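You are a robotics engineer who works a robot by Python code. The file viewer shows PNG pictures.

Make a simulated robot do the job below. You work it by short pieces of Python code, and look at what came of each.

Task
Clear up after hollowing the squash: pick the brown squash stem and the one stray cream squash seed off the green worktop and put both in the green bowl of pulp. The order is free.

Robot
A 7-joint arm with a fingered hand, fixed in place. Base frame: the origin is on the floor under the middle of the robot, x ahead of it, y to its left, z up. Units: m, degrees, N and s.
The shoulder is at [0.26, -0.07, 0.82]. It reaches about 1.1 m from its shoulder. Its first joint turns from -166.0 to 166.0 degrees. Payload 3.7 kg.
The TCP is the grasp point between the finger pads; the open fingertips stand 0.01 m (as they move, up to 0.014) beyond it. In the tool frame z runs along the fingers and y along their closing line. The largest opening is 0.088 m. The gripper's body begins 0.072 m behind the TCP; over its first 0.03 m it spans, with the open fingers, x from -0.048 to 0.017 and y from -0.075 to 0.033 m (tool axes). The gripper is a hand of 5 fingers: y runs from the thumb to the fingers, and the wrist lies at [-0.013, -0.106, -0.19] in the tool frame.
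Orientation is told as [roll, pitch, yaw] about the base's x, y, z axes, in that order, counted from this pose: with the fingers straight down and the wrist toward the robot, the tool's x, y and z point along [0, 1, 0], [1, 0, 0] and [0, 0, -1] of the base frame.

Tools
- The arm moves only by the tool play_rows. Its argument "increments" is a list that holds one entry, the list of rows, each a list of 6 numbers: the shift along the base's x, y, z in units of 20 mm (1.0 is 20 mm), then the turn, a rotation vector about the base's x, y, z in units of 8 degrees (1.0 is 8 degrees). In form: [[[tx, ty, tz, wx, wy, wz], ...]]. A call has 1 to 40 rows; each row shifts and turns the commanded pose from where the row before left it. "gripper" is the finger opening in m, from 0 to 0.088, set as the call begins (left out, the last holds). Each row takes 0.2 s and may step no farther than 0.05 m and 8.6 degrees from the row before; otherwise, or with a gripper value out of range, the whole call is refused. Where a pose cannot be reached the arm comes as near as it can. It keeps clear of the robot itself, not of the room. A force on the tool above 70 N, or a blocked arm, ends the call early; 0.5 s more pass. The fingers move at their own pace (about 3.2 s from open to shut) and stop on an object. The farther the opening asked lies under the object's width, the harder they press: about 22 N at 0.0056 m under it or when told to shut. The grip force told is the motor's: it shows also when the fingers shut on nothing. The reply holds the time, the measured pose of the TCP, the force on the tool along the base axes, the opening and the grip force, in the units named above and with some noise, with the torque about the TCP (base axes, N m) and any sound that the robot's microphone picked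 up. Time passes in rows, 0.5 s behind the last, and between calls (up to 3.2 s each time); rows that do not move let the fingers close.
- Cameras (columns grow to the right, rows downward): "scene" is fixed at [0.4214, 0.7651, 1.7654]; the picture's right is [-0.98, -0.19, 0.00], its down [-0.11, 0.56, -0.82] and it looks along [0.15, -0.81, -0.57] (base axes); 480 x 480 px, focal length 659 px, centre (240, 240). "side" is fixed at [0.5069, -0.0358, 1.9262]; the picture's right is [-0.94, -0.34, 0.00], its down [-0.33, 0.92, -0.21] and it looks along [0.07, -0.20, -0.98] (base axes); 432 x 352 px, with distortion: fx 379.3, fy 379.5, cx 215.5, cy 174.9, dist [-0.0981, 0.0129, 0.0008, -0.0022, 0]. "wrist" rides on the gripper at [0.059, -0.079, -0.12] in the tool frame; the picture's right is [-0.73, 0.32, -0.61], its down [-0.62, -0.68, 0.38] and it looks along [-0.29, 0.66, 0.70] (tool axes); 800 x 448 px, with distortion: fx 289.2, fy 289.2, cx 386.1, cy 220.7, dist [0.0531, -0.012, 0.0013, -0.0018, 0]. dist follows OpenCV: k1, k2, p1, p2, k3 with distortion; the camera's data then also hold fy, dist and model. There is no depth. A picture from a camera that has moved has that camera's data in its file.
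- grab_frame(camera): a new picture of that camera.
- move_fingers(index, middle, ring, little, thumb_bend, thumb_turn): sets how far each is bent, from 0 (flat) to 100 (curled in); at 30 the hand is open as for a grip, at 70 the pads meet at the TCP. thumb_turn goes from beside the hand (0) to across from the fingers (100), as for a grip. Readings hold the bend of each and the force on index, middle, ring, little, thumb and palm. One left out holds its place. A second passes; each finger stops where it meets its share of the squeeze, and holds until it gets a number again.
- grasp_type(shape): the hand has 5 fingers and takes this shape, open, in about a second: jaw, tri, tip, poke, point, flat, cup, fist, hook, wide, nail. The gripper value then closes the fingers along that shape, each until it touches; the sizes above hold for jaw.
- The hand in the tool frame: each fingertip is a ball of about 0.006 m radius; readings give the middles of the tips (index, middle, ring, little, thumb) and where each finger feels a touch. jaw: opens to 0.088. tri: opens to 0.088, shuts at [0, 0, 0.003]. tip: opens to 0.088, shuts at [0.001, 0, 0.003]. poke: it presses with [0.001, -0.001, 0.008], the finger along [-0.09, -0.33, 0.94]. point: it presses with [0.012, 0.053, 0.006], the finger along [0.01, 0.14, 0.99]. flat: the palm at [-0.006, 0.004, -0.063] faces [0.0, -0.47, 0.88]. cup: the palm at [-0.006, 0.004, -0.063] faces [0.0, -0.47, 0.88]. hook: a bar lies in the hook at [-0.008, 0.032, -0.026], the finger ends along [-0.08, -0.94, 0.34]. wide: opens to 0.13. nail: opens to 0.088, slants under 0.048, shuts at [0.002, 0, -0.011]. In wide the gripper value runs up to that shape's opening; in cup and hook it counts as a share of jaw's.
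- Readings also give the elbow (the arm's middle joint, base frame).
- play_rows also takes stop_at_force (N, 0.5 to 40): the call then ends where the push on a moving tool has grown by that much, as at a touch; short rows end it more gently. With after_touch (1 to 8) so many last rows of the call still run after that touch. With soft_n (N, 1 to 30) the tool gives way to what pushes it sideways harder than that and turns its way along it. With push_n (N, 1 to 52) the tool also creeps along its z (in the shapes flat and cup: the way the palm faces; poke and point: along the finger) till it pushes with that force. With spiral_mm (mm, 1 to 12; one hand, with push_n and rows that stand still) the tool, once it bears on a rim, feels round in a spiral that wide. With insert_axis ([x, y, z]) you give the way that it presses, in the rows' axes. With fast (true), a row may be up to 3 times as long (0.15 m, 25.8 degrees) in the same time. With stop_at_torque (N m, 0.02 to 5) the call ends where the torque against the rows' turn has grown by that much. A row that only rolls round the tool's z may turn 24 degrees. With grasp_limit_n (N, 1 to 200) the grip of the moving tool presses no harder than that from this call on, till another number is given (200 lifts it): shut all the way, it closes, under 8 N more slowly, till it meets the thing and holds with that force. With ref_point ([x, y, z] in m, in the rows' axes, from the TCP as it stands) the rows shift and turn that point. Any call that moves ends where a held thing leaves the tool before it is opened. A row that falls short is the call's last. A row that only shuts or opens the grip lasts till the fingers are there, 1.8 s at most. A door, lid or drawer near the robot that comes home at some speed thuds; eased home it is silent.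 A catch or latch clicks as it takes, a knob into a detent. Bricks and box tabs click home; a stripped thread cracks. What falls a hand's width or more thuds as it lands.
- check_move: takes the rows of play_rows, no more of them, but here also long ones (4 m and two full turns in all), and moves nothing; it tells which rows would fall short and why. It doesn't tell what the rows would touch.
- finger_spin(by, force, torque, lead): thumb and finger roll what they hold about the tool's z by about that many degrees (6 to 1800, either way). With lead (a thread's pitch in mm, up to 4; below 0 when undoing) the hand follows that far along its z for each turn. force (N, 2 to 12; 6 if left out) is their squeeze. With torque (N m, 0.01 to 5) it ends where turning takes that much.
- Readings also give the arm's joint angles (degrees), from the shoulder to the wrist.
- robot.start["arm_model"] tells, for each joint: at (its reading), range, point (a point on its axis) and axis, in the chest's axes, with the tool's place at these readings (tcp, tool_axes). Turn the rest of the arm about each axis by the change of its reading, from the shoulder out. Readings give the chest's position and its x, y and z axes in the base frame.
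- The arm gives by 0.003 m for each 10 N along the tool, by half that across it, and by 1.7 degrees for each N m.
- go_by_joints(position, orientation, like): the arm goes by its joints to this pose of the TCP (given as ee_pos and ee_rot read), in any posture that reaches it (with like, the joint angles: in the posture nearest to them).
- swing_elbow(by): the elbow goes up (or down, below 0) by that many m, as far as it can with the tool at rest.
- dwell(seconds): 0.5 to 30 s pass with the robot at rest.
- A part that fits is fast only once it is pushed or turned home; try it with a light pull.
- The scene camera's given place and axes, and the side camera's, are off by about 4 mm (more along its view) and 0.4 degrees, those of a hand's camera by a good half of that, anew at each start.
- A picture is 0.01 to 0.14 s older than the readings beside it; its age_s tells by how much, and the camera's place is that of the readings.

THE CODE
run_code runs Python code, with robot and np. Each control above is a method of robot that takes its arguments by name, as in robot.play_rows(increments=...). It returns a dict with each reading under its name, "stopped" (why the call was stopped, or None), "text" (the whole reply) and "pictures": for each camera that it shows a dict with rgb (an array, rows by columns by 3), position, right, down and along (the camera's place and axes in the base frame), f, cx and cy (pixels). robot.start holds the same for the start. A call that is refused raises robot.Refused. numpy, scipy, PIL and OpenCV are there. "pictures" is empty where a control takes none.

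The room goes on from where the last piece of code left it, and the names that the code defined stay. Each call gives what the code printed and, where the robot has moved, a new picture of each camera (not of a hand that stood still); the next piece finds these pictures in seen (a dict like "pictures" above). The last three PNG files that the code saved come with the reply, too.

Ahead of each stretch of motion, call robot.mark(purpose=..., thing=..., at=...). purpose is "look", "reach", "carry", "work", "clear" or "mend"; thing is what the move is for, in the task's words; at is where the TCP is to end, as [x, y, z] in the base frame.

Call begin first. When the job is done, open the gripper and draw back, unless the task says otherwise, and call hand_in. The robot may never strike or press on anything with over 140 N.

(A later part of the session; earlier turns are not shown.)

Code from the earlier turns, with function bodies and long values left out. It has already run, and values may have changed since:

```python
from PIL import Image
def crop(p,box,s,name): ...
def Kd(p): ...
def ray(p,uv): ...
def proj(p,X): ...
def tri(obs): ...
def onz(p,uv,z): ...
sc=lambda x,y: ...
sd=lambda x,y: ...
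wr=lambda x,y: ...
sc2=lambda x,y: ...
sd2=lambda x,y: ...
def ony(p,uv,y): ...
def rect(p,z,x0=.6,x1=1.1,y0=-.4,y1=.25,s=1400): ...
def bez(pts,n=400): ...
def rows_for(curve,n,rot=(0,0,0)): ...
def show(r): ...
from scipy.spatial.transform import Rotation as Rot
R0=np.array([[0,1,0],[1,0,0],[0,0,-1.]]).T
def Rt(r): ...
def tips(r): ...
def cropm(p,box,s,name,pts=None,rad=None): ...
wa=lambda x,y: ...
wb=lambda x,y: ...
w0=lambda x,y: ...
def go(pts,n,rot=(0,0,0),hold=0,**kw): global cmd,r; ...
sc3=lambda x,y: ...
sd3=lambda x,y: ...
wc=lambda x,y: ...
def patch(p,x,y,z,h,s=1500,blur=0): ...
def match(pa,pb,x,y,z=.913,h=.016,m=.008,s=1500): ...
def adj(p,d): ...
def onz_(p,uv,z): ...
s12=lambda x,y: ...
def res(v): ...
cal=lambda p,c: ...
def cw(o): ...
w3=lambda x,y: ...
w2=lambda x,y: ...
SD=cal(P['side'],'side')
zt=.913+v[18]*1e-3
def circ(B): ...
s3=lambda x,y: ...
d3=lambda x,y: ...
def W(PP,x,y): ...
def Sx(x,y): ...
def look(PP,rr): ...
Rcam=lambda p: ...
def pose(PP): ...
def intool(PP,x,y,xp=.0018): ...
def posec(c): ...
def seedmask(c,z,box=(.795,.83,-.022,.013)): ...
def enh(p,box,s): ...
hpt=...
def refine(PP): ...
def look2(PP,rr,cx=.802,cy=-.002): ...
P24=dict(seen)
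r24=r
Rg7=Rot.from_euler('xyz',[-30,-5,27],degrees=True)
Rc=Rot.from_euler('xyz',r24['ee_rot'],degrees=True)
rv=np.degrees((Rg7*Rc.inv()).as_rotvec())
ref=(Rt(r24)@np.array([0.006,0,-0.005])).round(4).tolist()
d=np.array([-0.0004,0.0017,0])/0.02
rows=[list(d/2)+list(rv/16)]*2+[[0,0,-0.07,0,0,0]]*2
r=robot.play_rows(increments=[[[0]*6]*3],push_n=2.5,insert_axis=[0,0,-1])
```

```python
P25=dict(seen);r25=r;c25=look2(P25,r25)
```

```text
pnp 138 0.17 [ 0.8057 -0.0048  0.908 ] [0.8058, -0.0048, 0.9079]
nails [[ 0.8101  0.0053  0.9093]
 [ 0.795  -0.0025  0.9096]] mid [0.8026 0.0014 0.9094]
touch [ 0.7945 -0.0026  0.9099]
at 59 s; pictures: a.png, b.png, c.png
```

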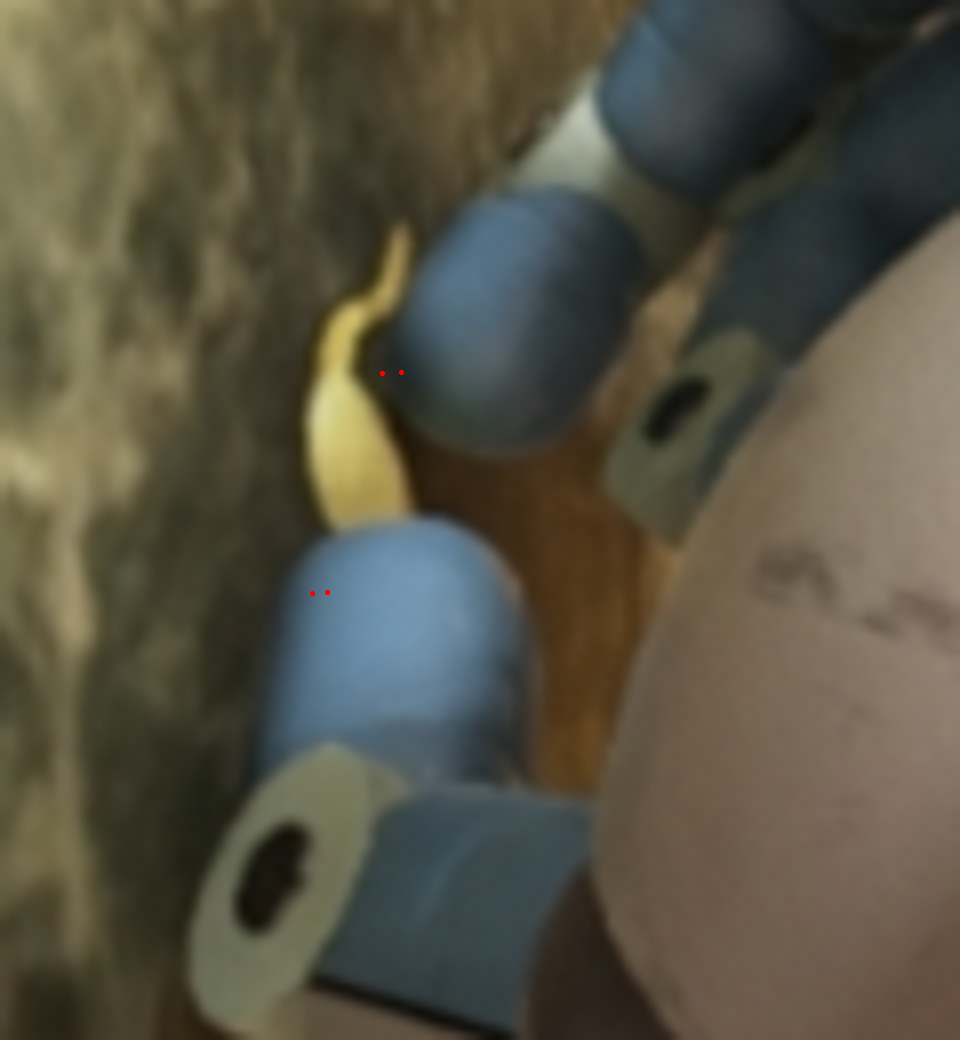

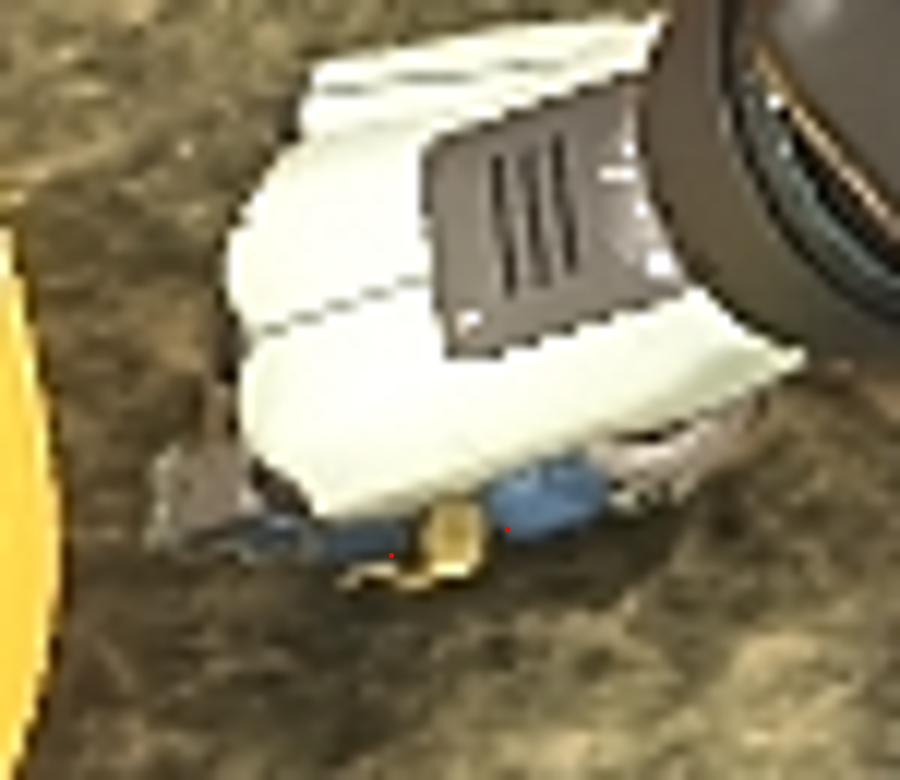

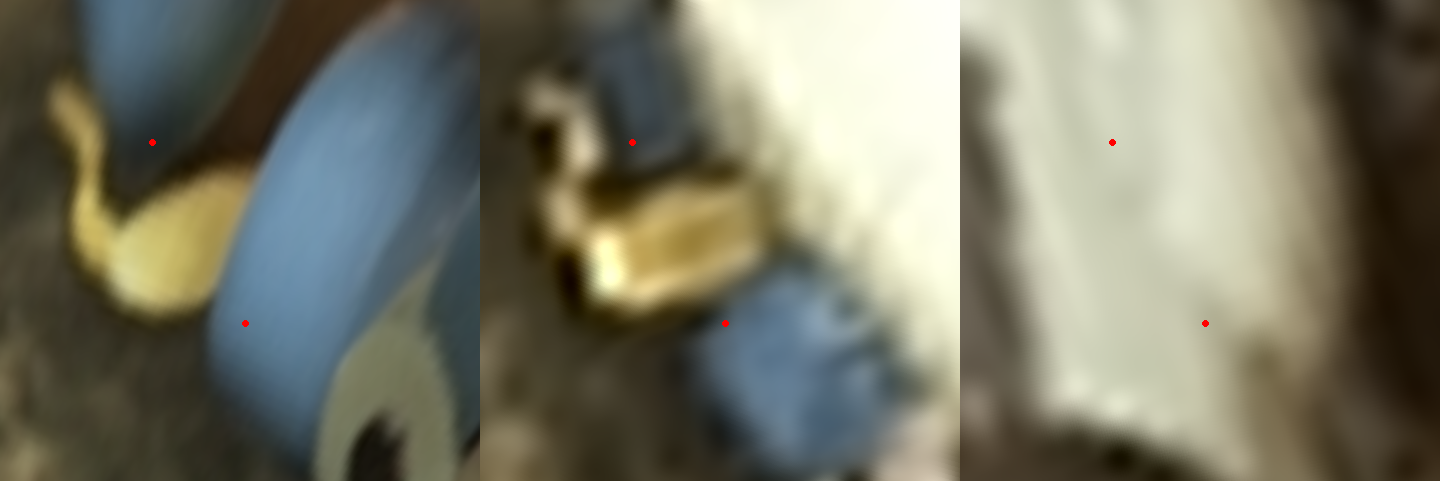

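```python
r=robot.play_rows(increments=[[[0]*6]*7],gripper=0.0005,grasp_limit_n=2.5,push_n=2,insert_axis=[0,0,-1]);show(r)
```

```text
t: 61.2
ee_pos: [0.8064, -0.0054, 0.9086]
ee_rot: [-30.1, -5.2, 27.0]
ft_force: [1.7, -0.3, 2.8]
mean force: [0.7, 0.63, 2.35]
ft_torque: [0.04, 0.03, 0.0]
width: 0.0
finger_force: 2.7
shape: nail
bend: [76.0, 96.0, 98.0, 99.0, 55.0, 100.0]
finger forces: [5.7, 0.0, 0.0, 0.0, 0.1, 0.1]
fingertips: [[0.0029, 0.0039, -0.0095], [-0.0064, -0.003, -0.0439], [-0.0211, -0.0052, -0.0507], [-0.0316, -0.0059, -0.056], [0.0025, -0.0051, -0.0118]]
touch: [[0.0046, -0.0001, -0.007], -, -, -, -]
joint angles: [-25.8, 1.3, -14.0, 125.6, -73.9, 12.6, 43.9]
elbow: [0.3107, -0.0577, 1.2836]
joints allow a turn about the tool's z of: [0.0, 0.0]
chest position: [0.261, -0.0012, 0.82]
chest axes: [[1.0, 0.0, -0.0009], [0.0, 1.0, 0.0002], [0.0009, -0.0002, 1.0]]
at 61 s; pictures: scene, wrist, side
```

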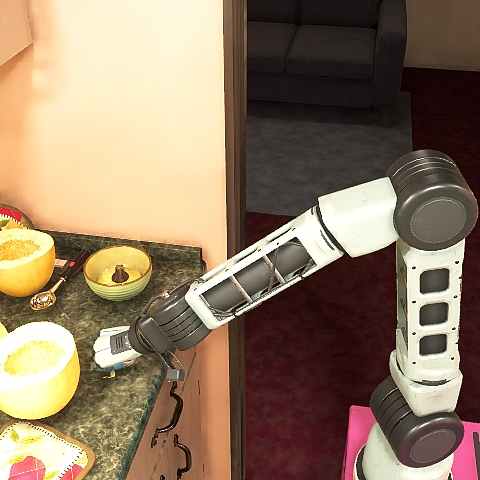

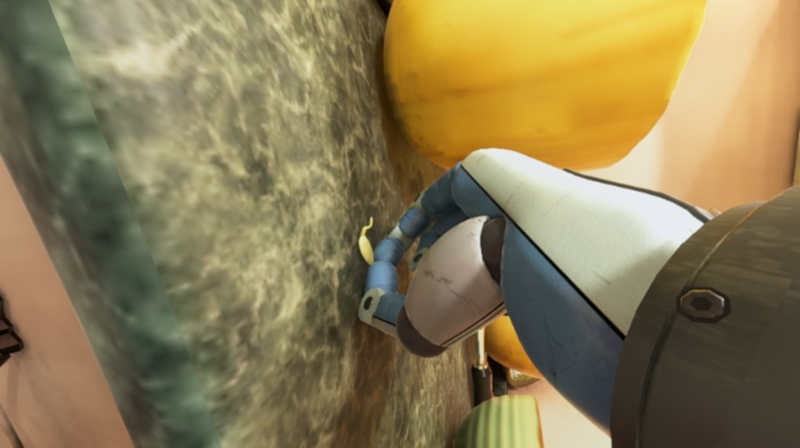

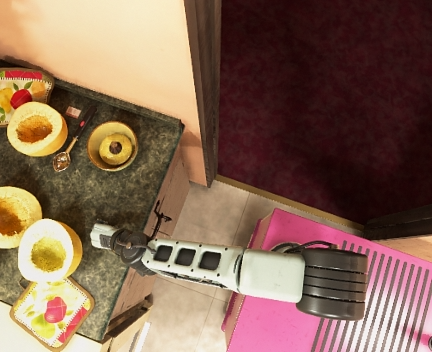

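```python
P26=dict(seen);r26=r;c26=look2(P26,r26)
```

```text
pnp 140 0.15 [ 0.8061 -0.0046  0.9091] [0.8064, -0.0054, 0.9086]
nails [[0.8037 0.0024 0.9087]
 [0.7998 0.0018 0.9103]] mid [0.8017 0.0021 0.9095]
touch [0.8023 0.0018 0.9128]
at 61 s; pictures: a.png, b.png, c.png
```

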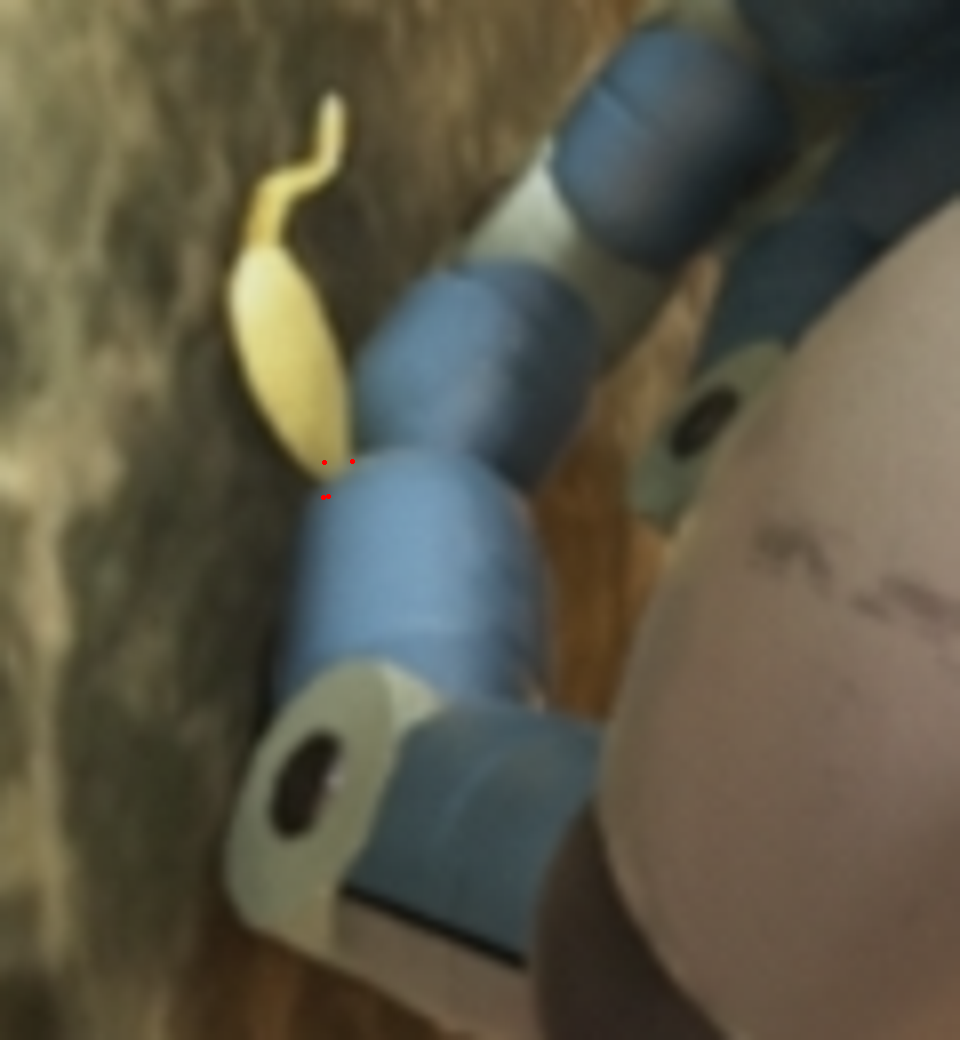

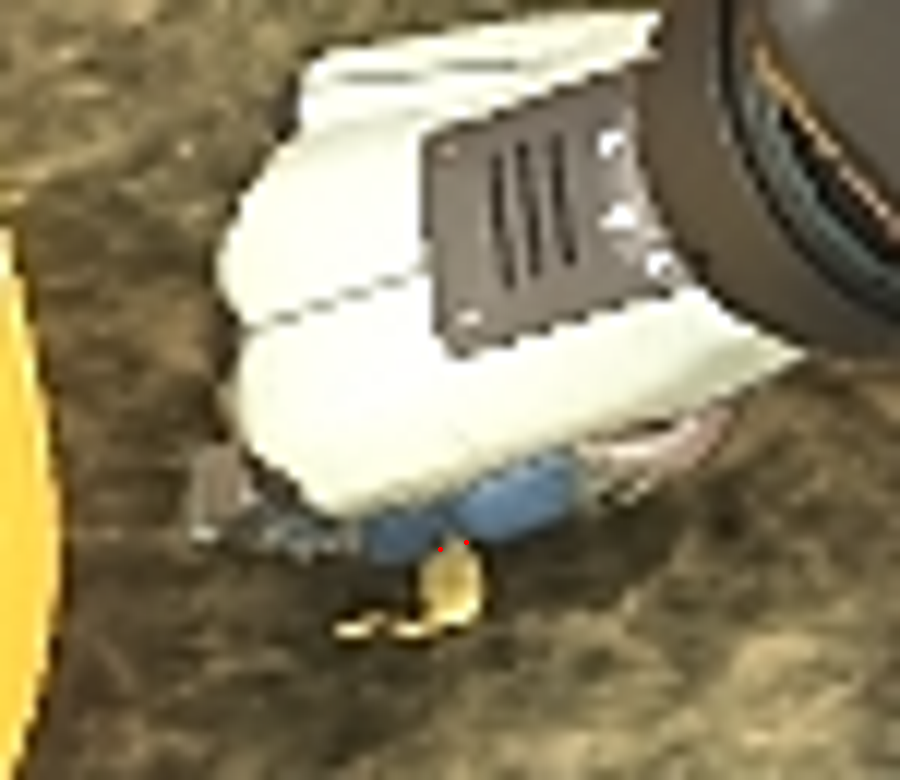

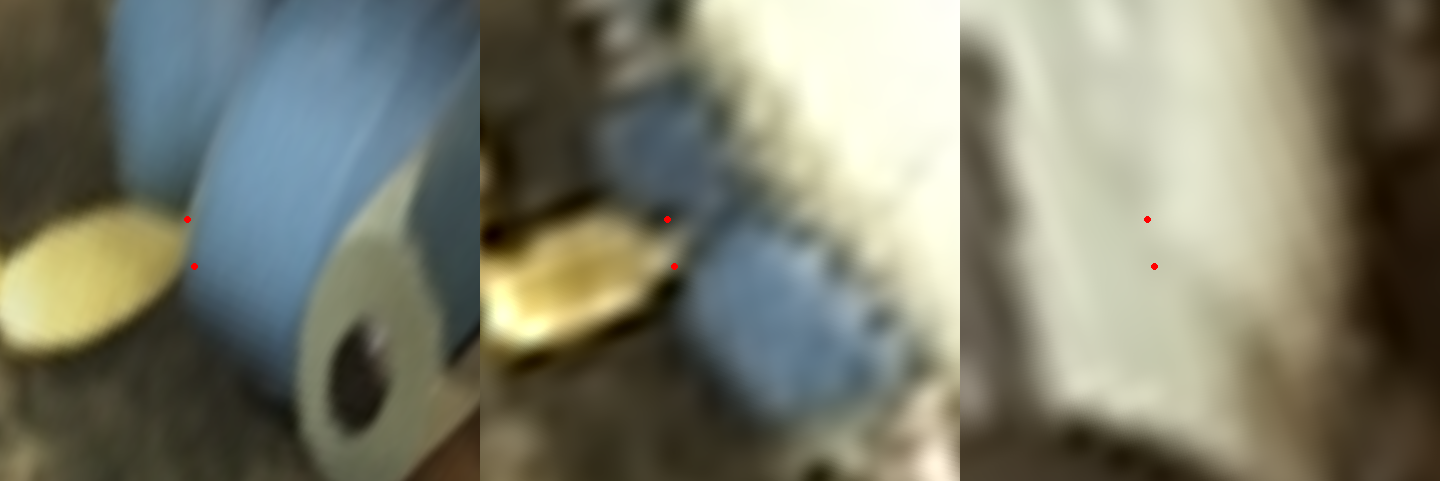

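```python
Image.fromarray(np.hstack([rect(q,zt+.001,.78,.82,-.008,.032,12000) for q in (c26[0],cal(P26['scene'],'scene'))])).save('c.png')
Rg8=Rot.from_euler('xyz',[-36,-5,25],degrees=True);R8=Rg8.as_matrix()@R0
pin=np.array([0.0066,-0.0003,-0.0046]);aim=np.array([0.7975,0.0131,zt+0.004])
tcp8=aim-R8@pin;print(tcp8)
hp=hpt@R8.T+tcp8;print(hp.round(3))
cropm(SD,(15,205,145,290),8,'a.png',hp)
```

```text
[0.80115764 0.00593076 0.91379775]
[[0.825 0.055 0.939]
 [0.813 0.067 0.955]
 [0.798 0.078 0.974]
 [0.779 0.084 0.992]
 [0.764 0.071 0.983]
 [0.818 0.038 0.926]
 [0.718 0.091 1.015]
 [0.667 0.102 1.037]
 [0.687 0.098 0.961]]
at 61 s; pictures: c.png, a.png
```

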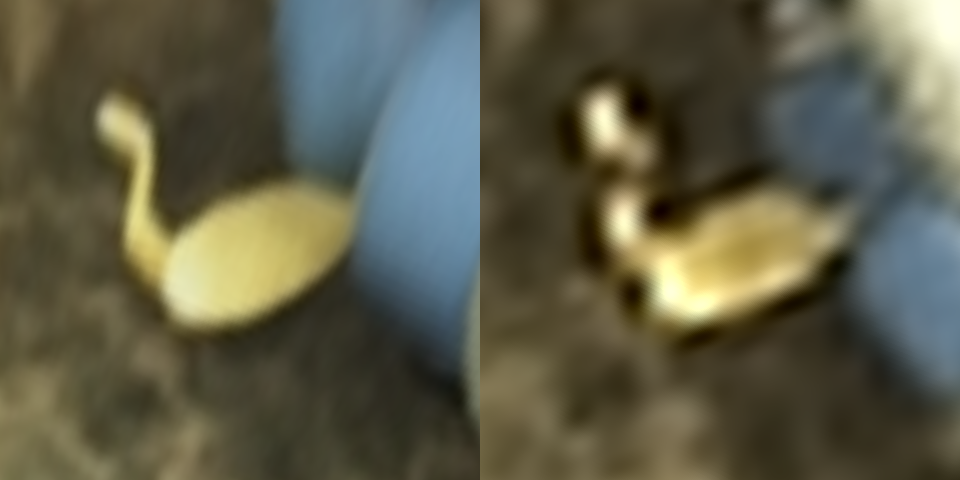

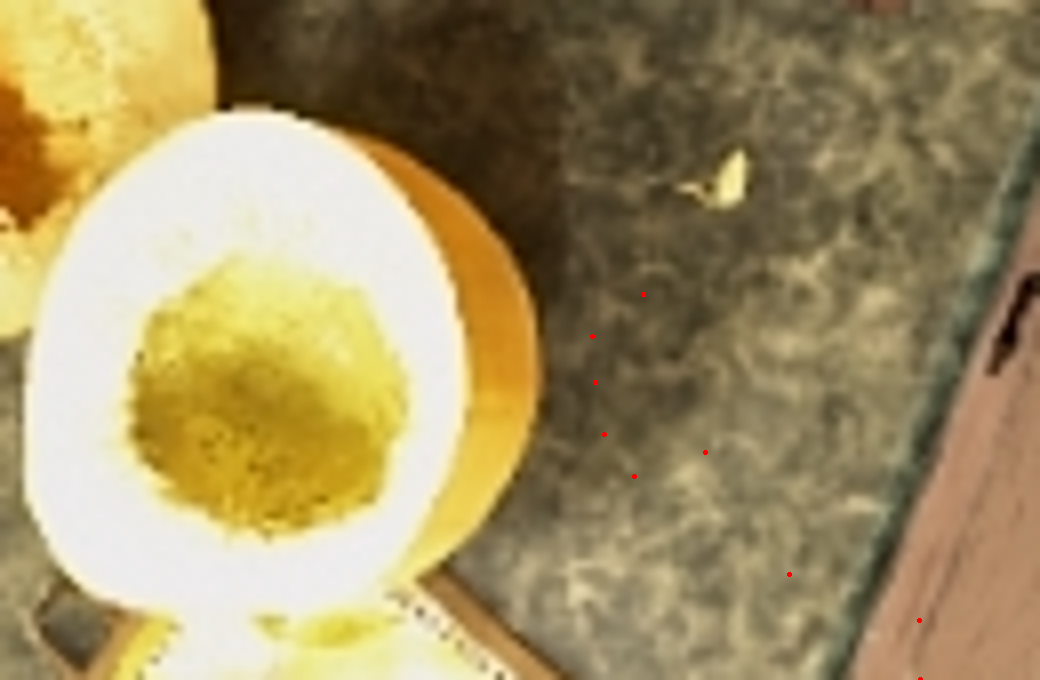

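```python
robot.mark(purpose="mend",thing="cream squash seed",at=[0.8012,0.0059,0.910])
rv=np.degrees((Rg8*Rg7.inv()).as_rotvec())
cmd=np.array([0.8062,-0.0048,0.9084])
end=tcp8+[0,0,-0.0012]
go([cmd+[0,0,0.007],tcp8+[0,0,0.003],end],7,rot=rv,gripper=0.009)
```

```text
t: 62.9
ee_pos: [0.8012, 0.0072, 0.9125]
ee_rot: [-36.0, -4.7, 24.9]
ft_force: [-0.4, -0.1, -0.1]
ft_torque: [0.01, 0.0, -0.02]
width: 0.0084
finger_force: 0.0
shape: nail
bend: [73.0, 93.0, 95.0, 96.0, 50.0, 100.0]
finger forces: [0.1, 0.0, 0.0, 0.0, 0.0, 0.0]
fingertips: [[0.0021, 0.0113, -0.0102], [-0.0068, -0.0031, -0.04], [-0.0204, -0.0059, -0.0476], [-0.0309, -0.0069, -0.0523], [0.0016, -0.0106, -0.0109]]
joint angles: [-28.5, 1.6, -11.8, 126.1, -84.4, 21.7, 54.7]
elbow: [0.3117, -0.0517, 1.2864]
joints allow a turn about the tool's z of: [150.0, 0.0]
chest position: [0.261, -0.0011, 0.82]
chest axes: [[1.0, 0.0, -0.001], [0.0, 1.0, 0.0001], [0.001, -0.0001, 1.0]]
at 63 s; pictures: scene, wrist, side
```

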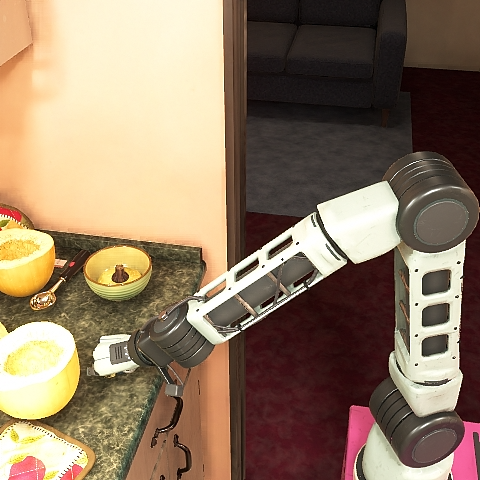

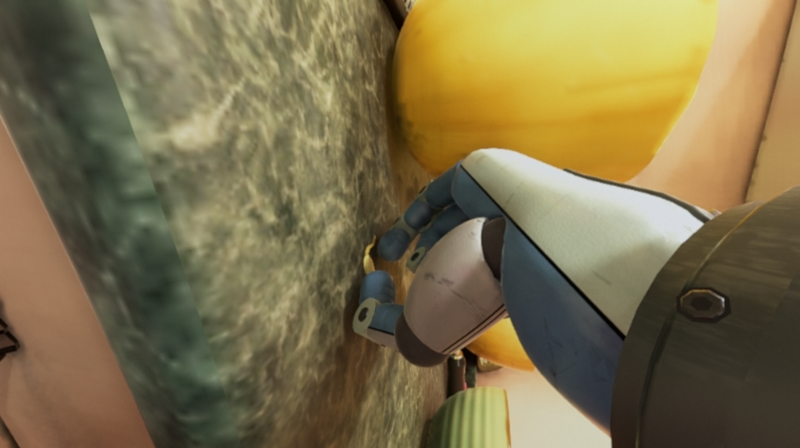

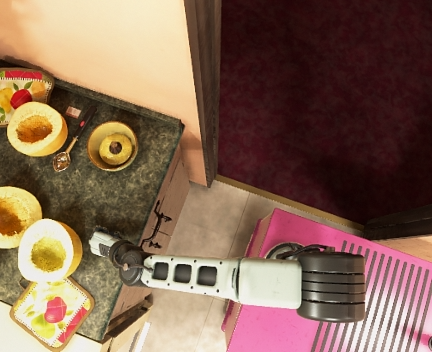

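```python
P27=dict(seen);r27=r;c27=look2(P27,r27,.8,.012)
```

```text
pnp 136 0.13 [0.8015 0.0063 0.9128] [0.8012, 0.0072, 0.9125]
nails [[0.8062 0.0161 0.9133]
 [0.7911 0.0095 0.9125]] mid [0.7986 0.0128 0.9129]
at 63 s; pictures: a.png, b.png, c.png
```

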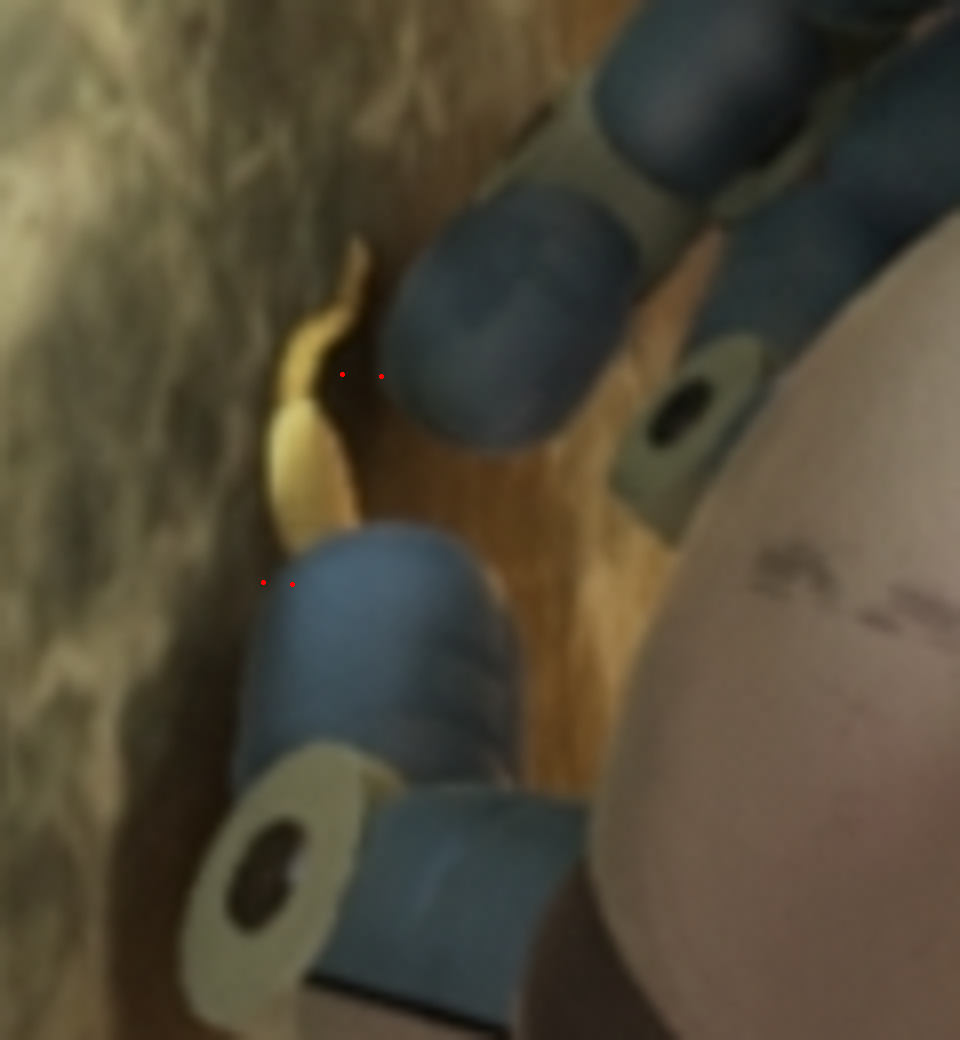

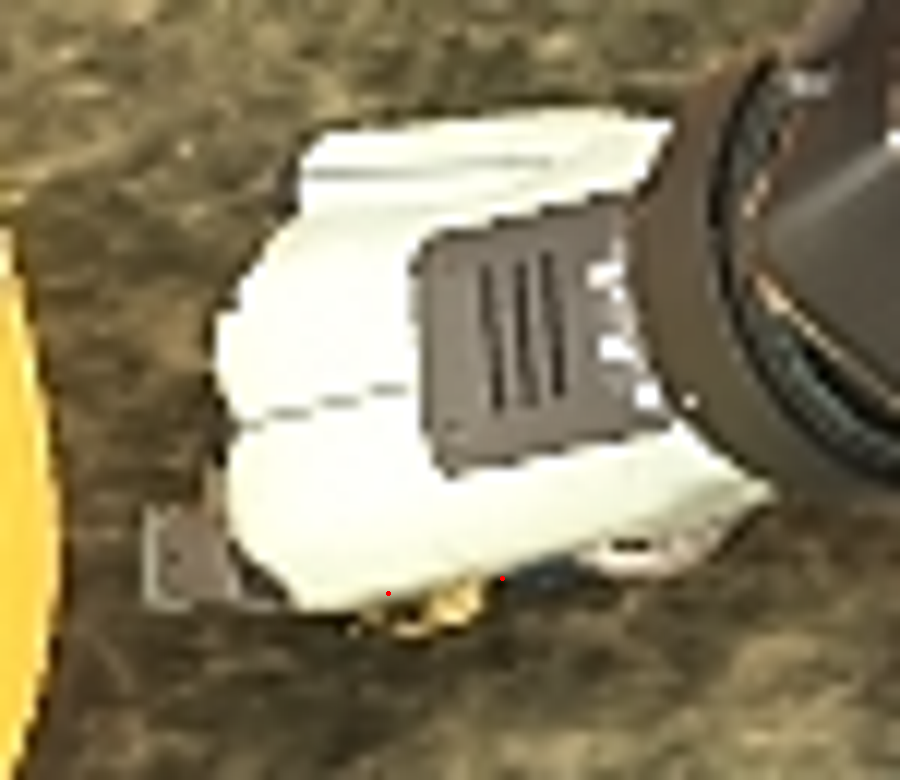

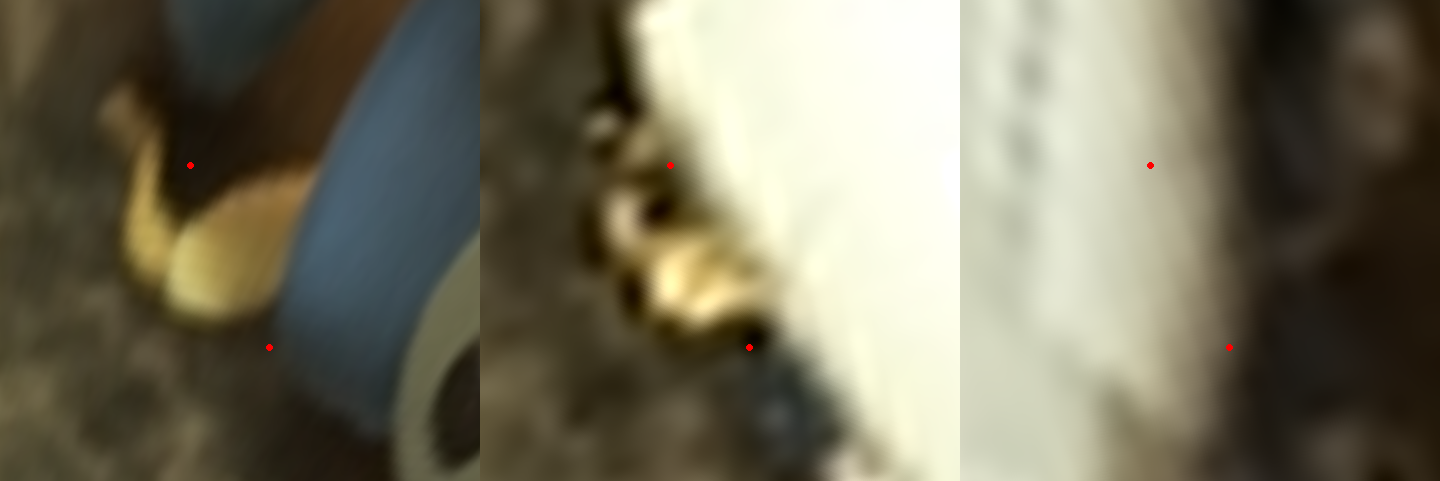

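```python
r=robot.play_rows(increments=[[[-0.025,0.008,-0.05,0,0,0]]*2+[[0]*6]*2],push_n=2,insert_axis=[0,0,-1]);show(r)
```

```text
t: 64.0
ee_pos: [0.7996, 0.0064, 0.9088]
ee_rot: [-35.9, -4.8, 24.9]
ft_force: [0.0, -0.9, 0.2]
mean force: [0.01, -0.49, 0.87]
ft_torque: [0.03, -0.02, -0.03]
width: 0.0093
finger_force: 0.2
shape: nail
bend: [73.0, 93.0, 95.0, 96.0, 50.0, 100.0]
finger forces: [0.1, 0.0, 0.1, 0.0, 1.7, 0.0]
fingertips: [[0.0021, 0.0113, -0.0102], [-0.0068, -0.0031, -0.04], [-0.0204, -0.0059, -0.0476], [-0.0309, -0.0069, -0.0523], [0.0013, -0.011, -0.0117]]
touch: [-, -, -, -, [0.0062, -0.0067, -0.0058]]
joint angles: [-28.5, 1.6, -11.7, 126.6, -85.8, 21.7, 56.3]
elbow: [0.3141, -0.0528, 1.2847]
joints allow a turn about the tool's z of: [240.0, 0.0]
chest position: [0.2609, -0.0011, 0.82]
chest axes: [[1.0, 0.0, -0.0009], [0.0, 1.0, 0.0002], [0.0009, -0.0002, 1.0]]
at 64 s; pictures: scene, wrist, side
```

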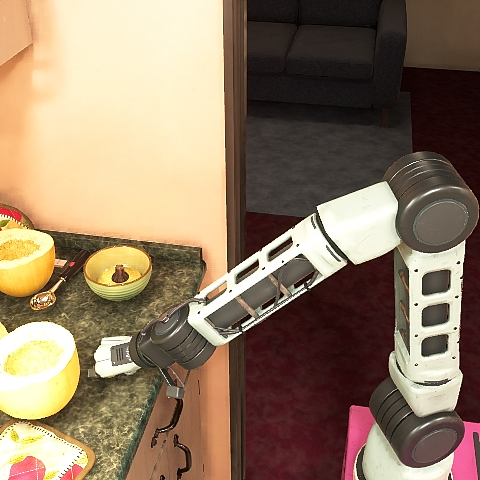

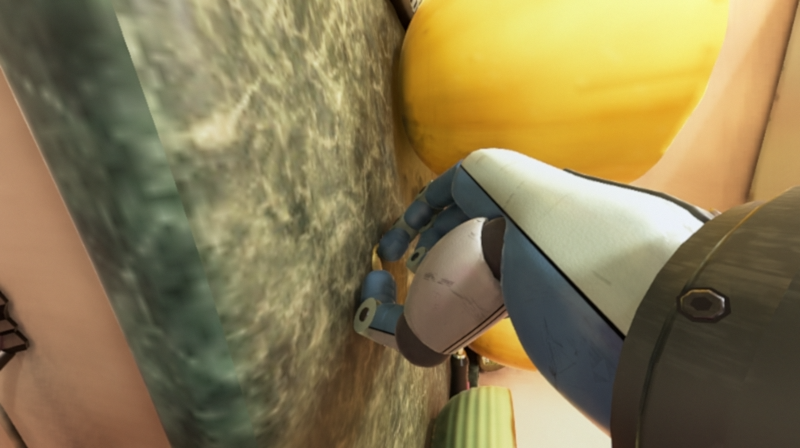

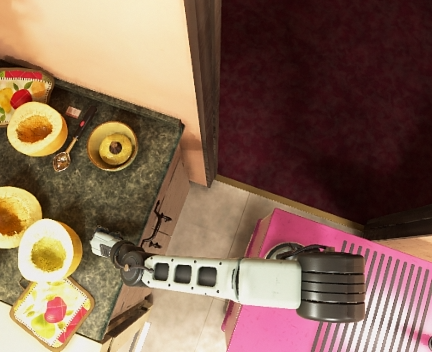

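```python
P28=dict(seen);r28=r;c28=look2(P28,r28,.8,.012)
```

```text
pnp 127 0.16 [0.7998 0.0063 0.909 ] [0.7996, 0.0064, 0.9088]
nails [[0.8045 0.0162 0.9095]
 [0.7888 0.0096 0.9094]] mid [0.7966 0.0129 0.9095]
touch [0.7901 0.0111 0.9095]
at 64 s; pictures: a.png, b.png, c.png
```

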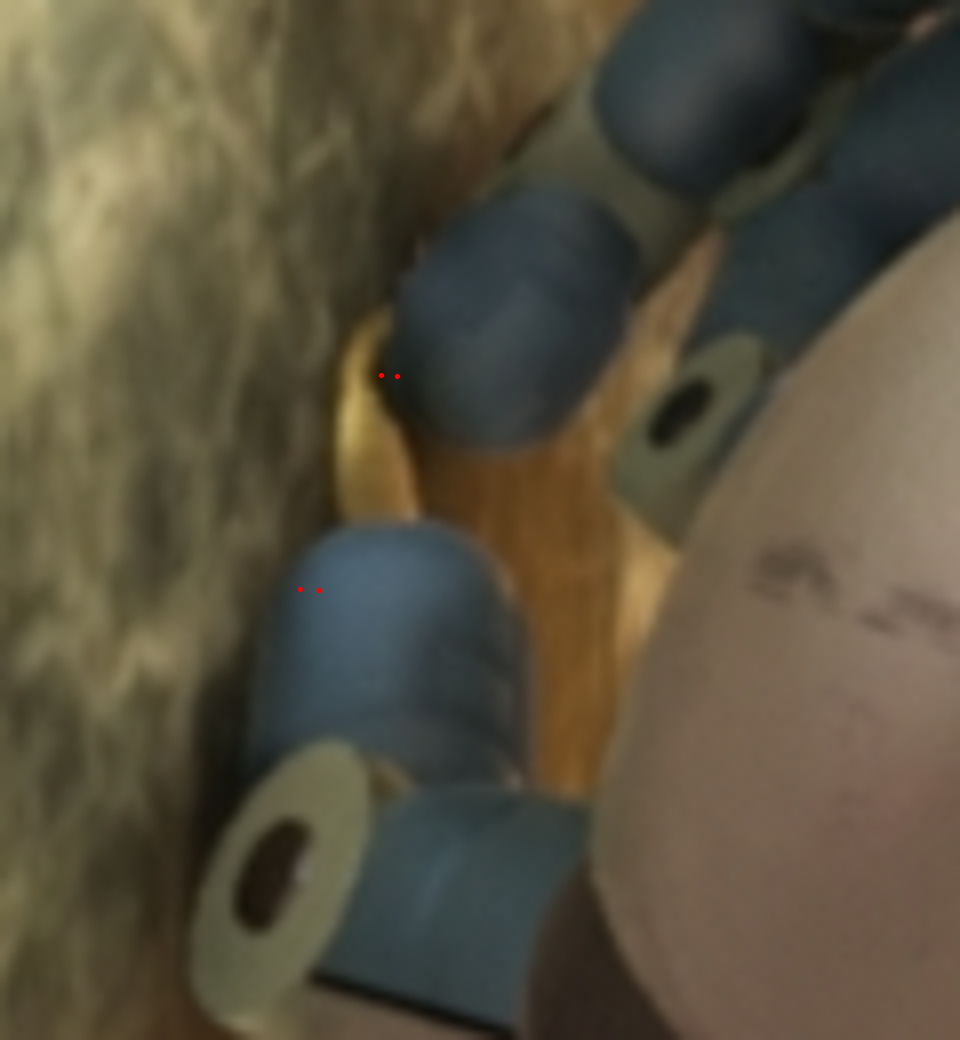

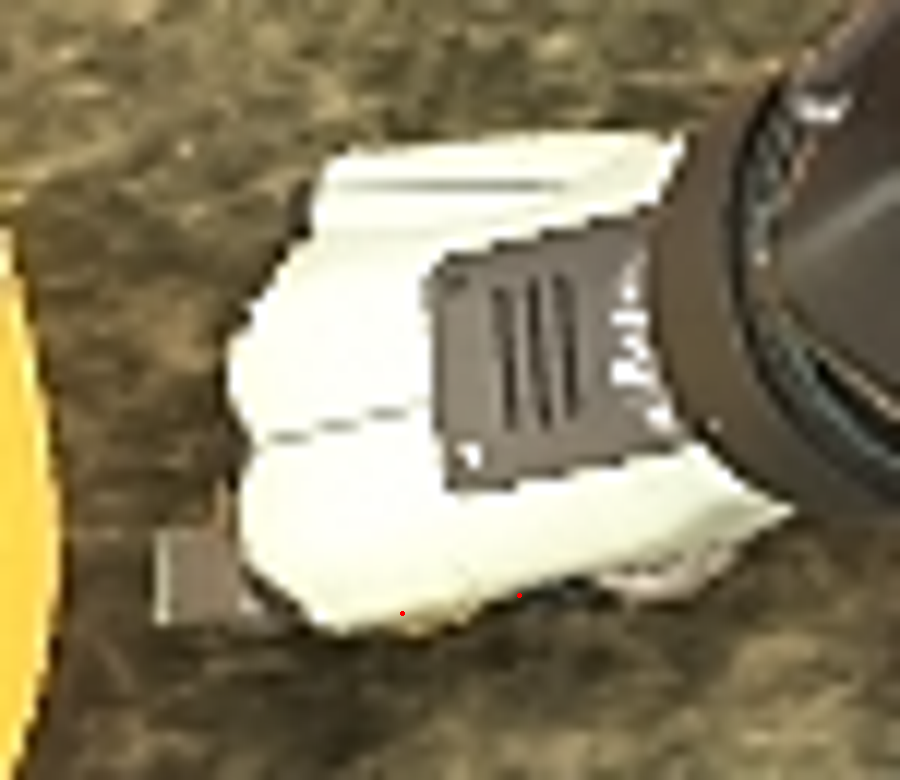

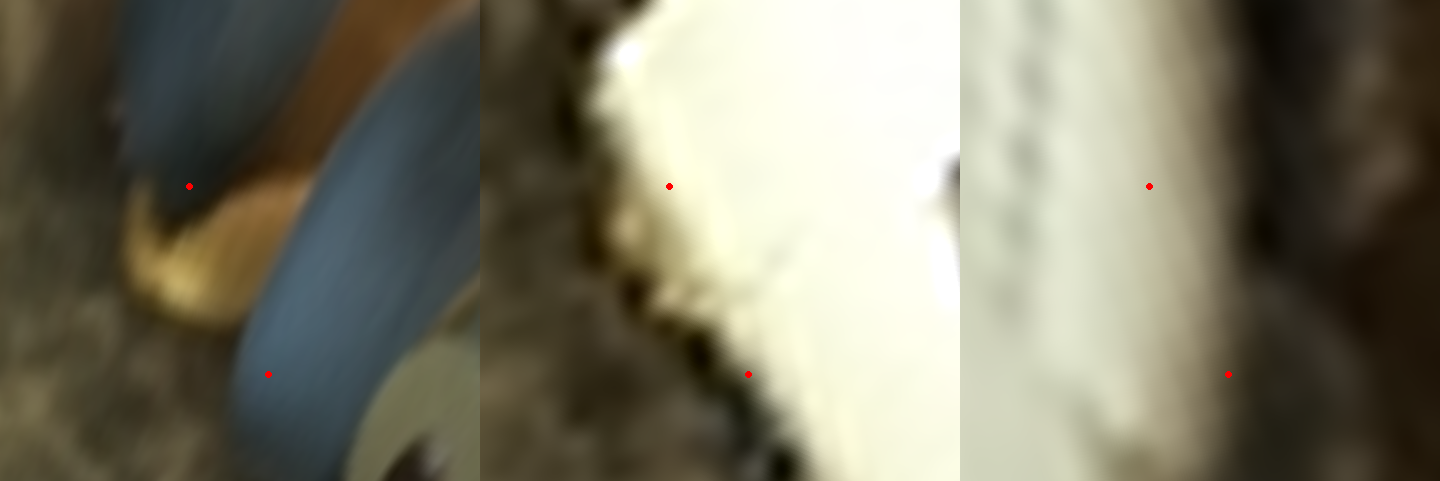

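```python
r=robot.play_rows(increments=[[[0]*6]*5],gripper=0.004,grasp_limit_n=1.8,push_n=2,insert_axis=[0,0,-1]);show(r)
```

```text
t: 65.0
ee_pos: [0.7996, 0.0062, 0.9086]
ee_rot: [-35.9, -4.7, 25.0]
ft_force: [-0.7, -1.1, 1.4]
mean force: [-0.35, -0.77, 1.64]
ft_torque: [0.02, 0.0, 0.01]
width: 0.0083
finger_force: 1.6
shape: nail
bend: [74.0, 95.0, 97.0, 98.0, 50.0, 100.0]
finger forces: [0.0, 0.0, 0.0, 0.0, 1.5, 0.0]
fingertips: [[0.0034, 0.009, -0.0118], [-0.0067, -0.0031, -0.0433], [-0.0211, -0.0047, -0.0497], [-0.0302, -0.0064, -0.0548], [0.001, -0.01, -0.0115]]
touch: [-, -, -, -, [0.006, -0.0054, -0.0064]]
joint angles: [-28.5, 1.6, -11.8, 126.6, -85.8, 21.7, 56.3]
elbow: [0.3141, -0.0528, 1.2847]
joints allow a turn about the tool's z of: [240.0, 0.0]
chest position: [0.2609, -0.0012, 0.82]
chest axes: [[1.0, 0.0, -0.0009], [0.0, 1.0, 0.0002], [0.0009, -0.0002, 1.0]]
stopped in row 3: the held thing left the tool; the commanded pose is now the measured one
at 65 s; pictures: scene, wrist, side
```

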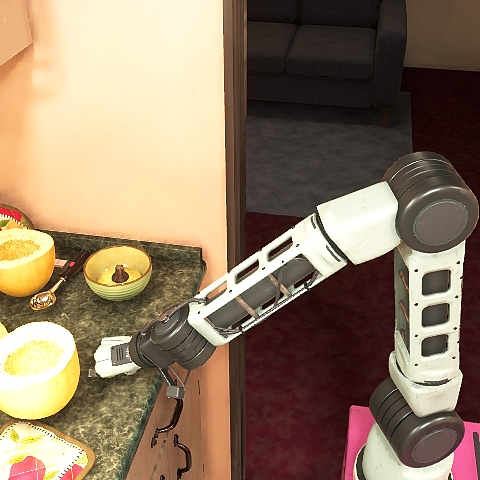

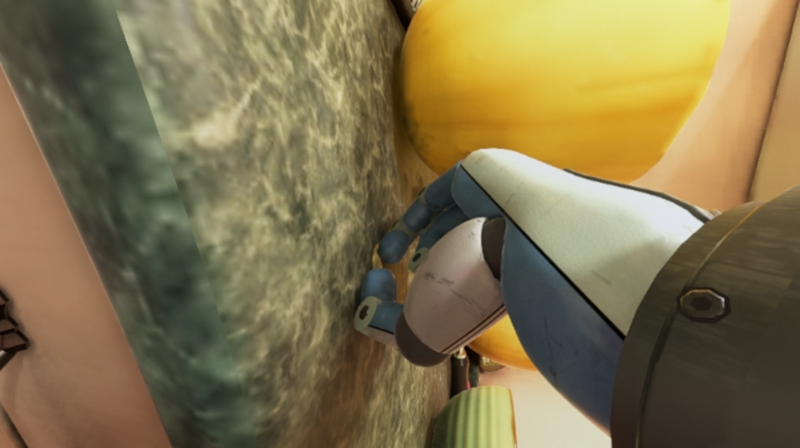

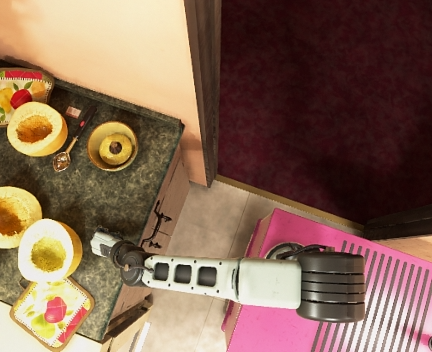

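```python
P29=dict(seen);r29=r;c29=look2(P29,r29,.8,.012)
Image.fromarray(np.hstack([enh(PP['wrist'],(355,228,410,290),11) for PP in (P27,P28,P29)])).save('b.png')
```

```text
pnp 122 0.15 [0.7997 0.0062 0.9088] [0.7996, 0.0062, 0.9086]
nails [[0.8014 0.0169 0.9096]
 [0.7897 0.0096 0.9093]] mid [0.7955 0.0132 0.9095]
touch [0.791  0.0117 0.91  ]
at 65 s; pictures: a.png, c.png, b.png
```

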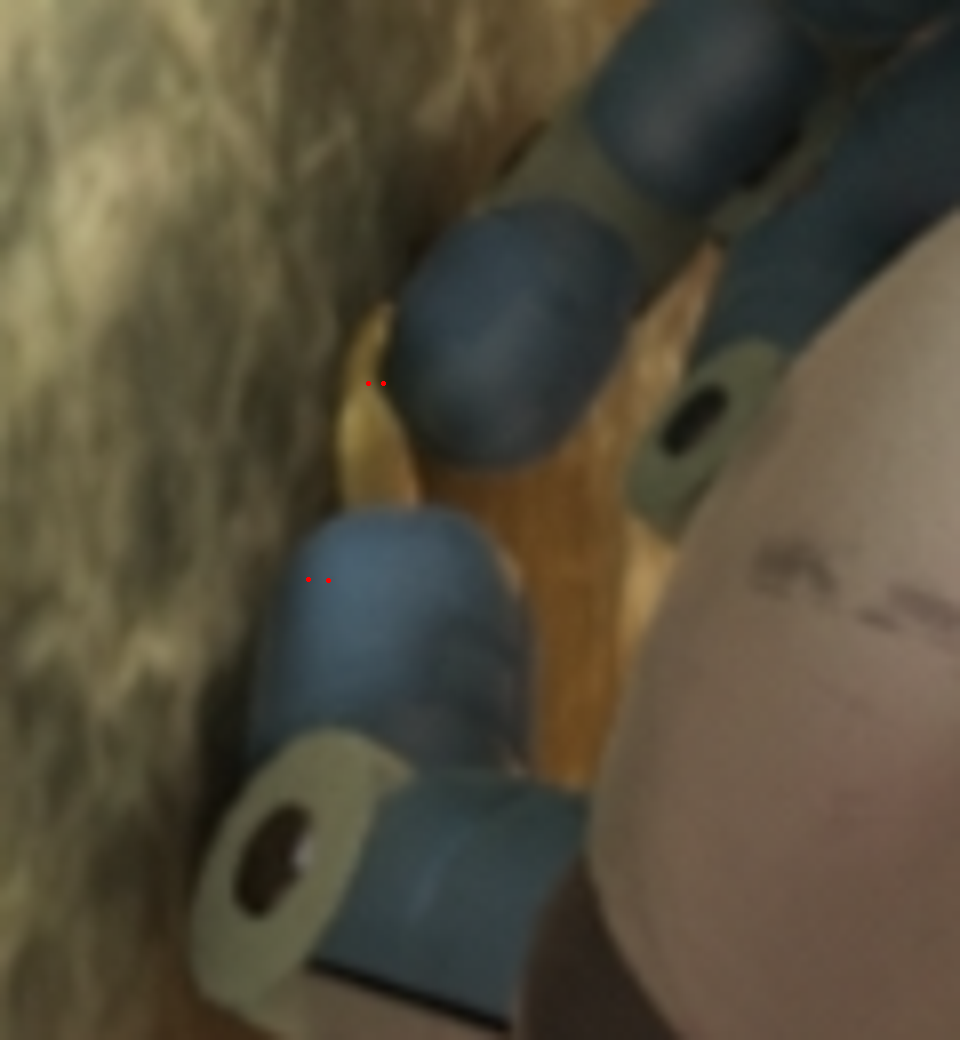

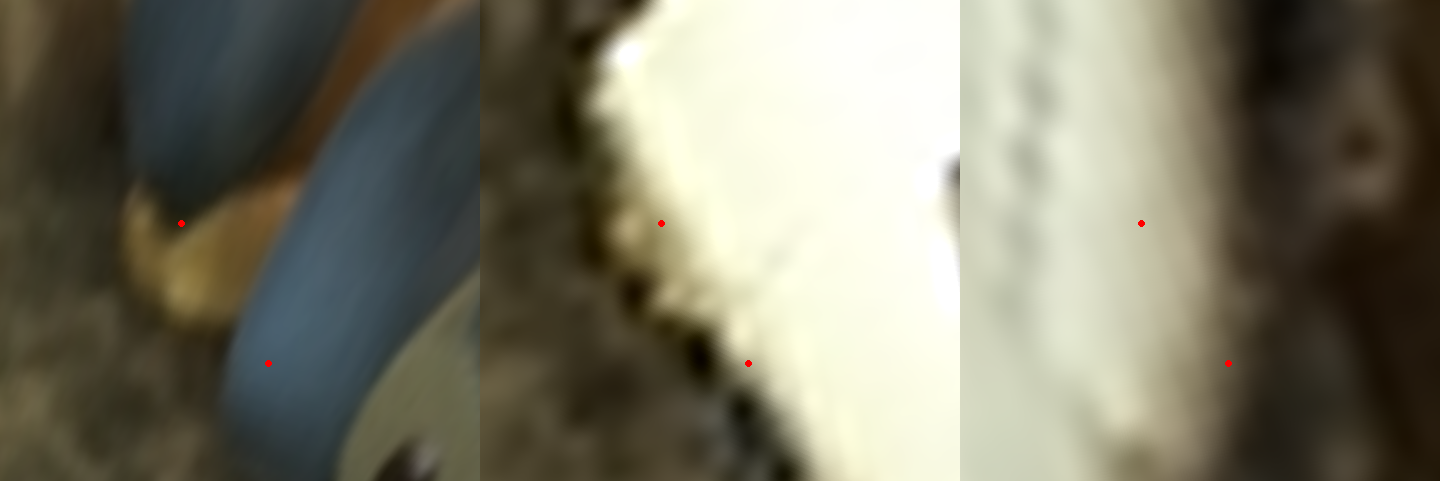

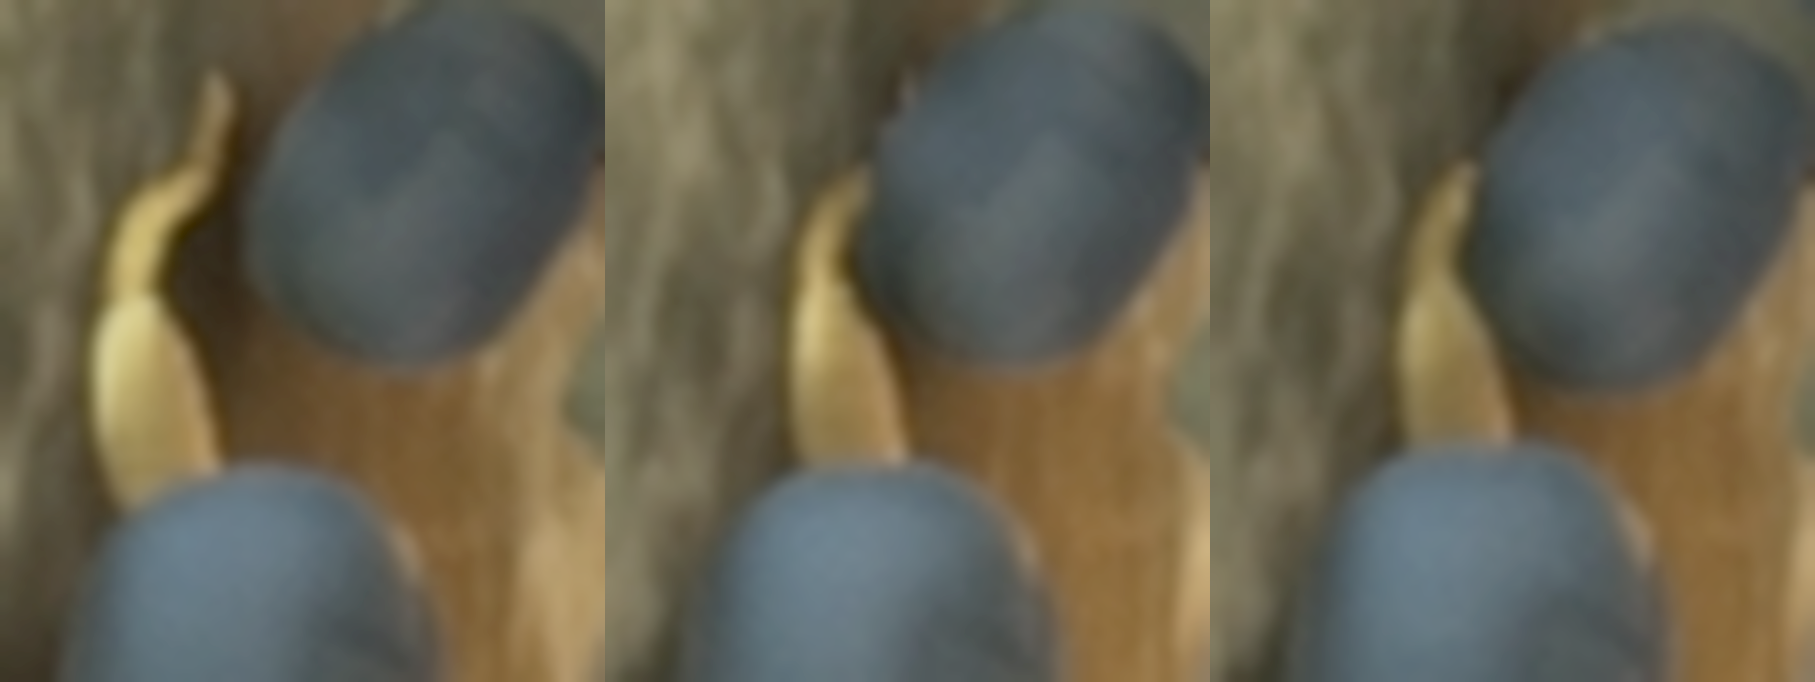

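```python
r=robot.play_rows(increments=[[[0]*6]*4],push_n=2,insert_axis=[0,0,-1]);show(r)
```

```text
t: 66.0
ee_pos: [0.7996, 0.0062, 0.9086]
ee_rot: [-35.9, -4.7, 24.9]
ft_force: [-0.7, -0.5, 1.7]
mean force: [-0.64, -0.4, 1.57]
ft_torque: [-0.01, -0.01, 0.01]
width: 0.008
finger_force: 1.7
shape: nail
bend: [74.0, 95.0, 97.0, 98.0, 50.0, 100.0]
finger forces: [0.0, 0.0, 0.0, 0.1, 1.5, 0.0]
fingertips: [[0.0034, 0.009, -0.0118], [-0.0067, -0.0031, -0.0433], [-0.0211, -0.0047, -0.0497], [-0.0302, -0.0064, -0.0548], [0.001, -0.01, -0.0115]]
touch: [-, -, -, -, [0.0053, -0.0063, -0.0061]]
joint angles: [-28.5, 1.6, -11.8, 126.6, -85.8, 21.7, 56.3]
elbow: [0.3141, -0.0528, 1.2847]
joints allow a turn about the tool's z of: [240.0, 0.0]
chest position: [0.261, -0.0012, 0.82]
chest axes: [[1.0, 0.0, -0.0009], [0.0, 1.0, 0.0002], [0.0009, -0.0002, 1.0]]
at 66 s; pictures: scene, wrist, side
```

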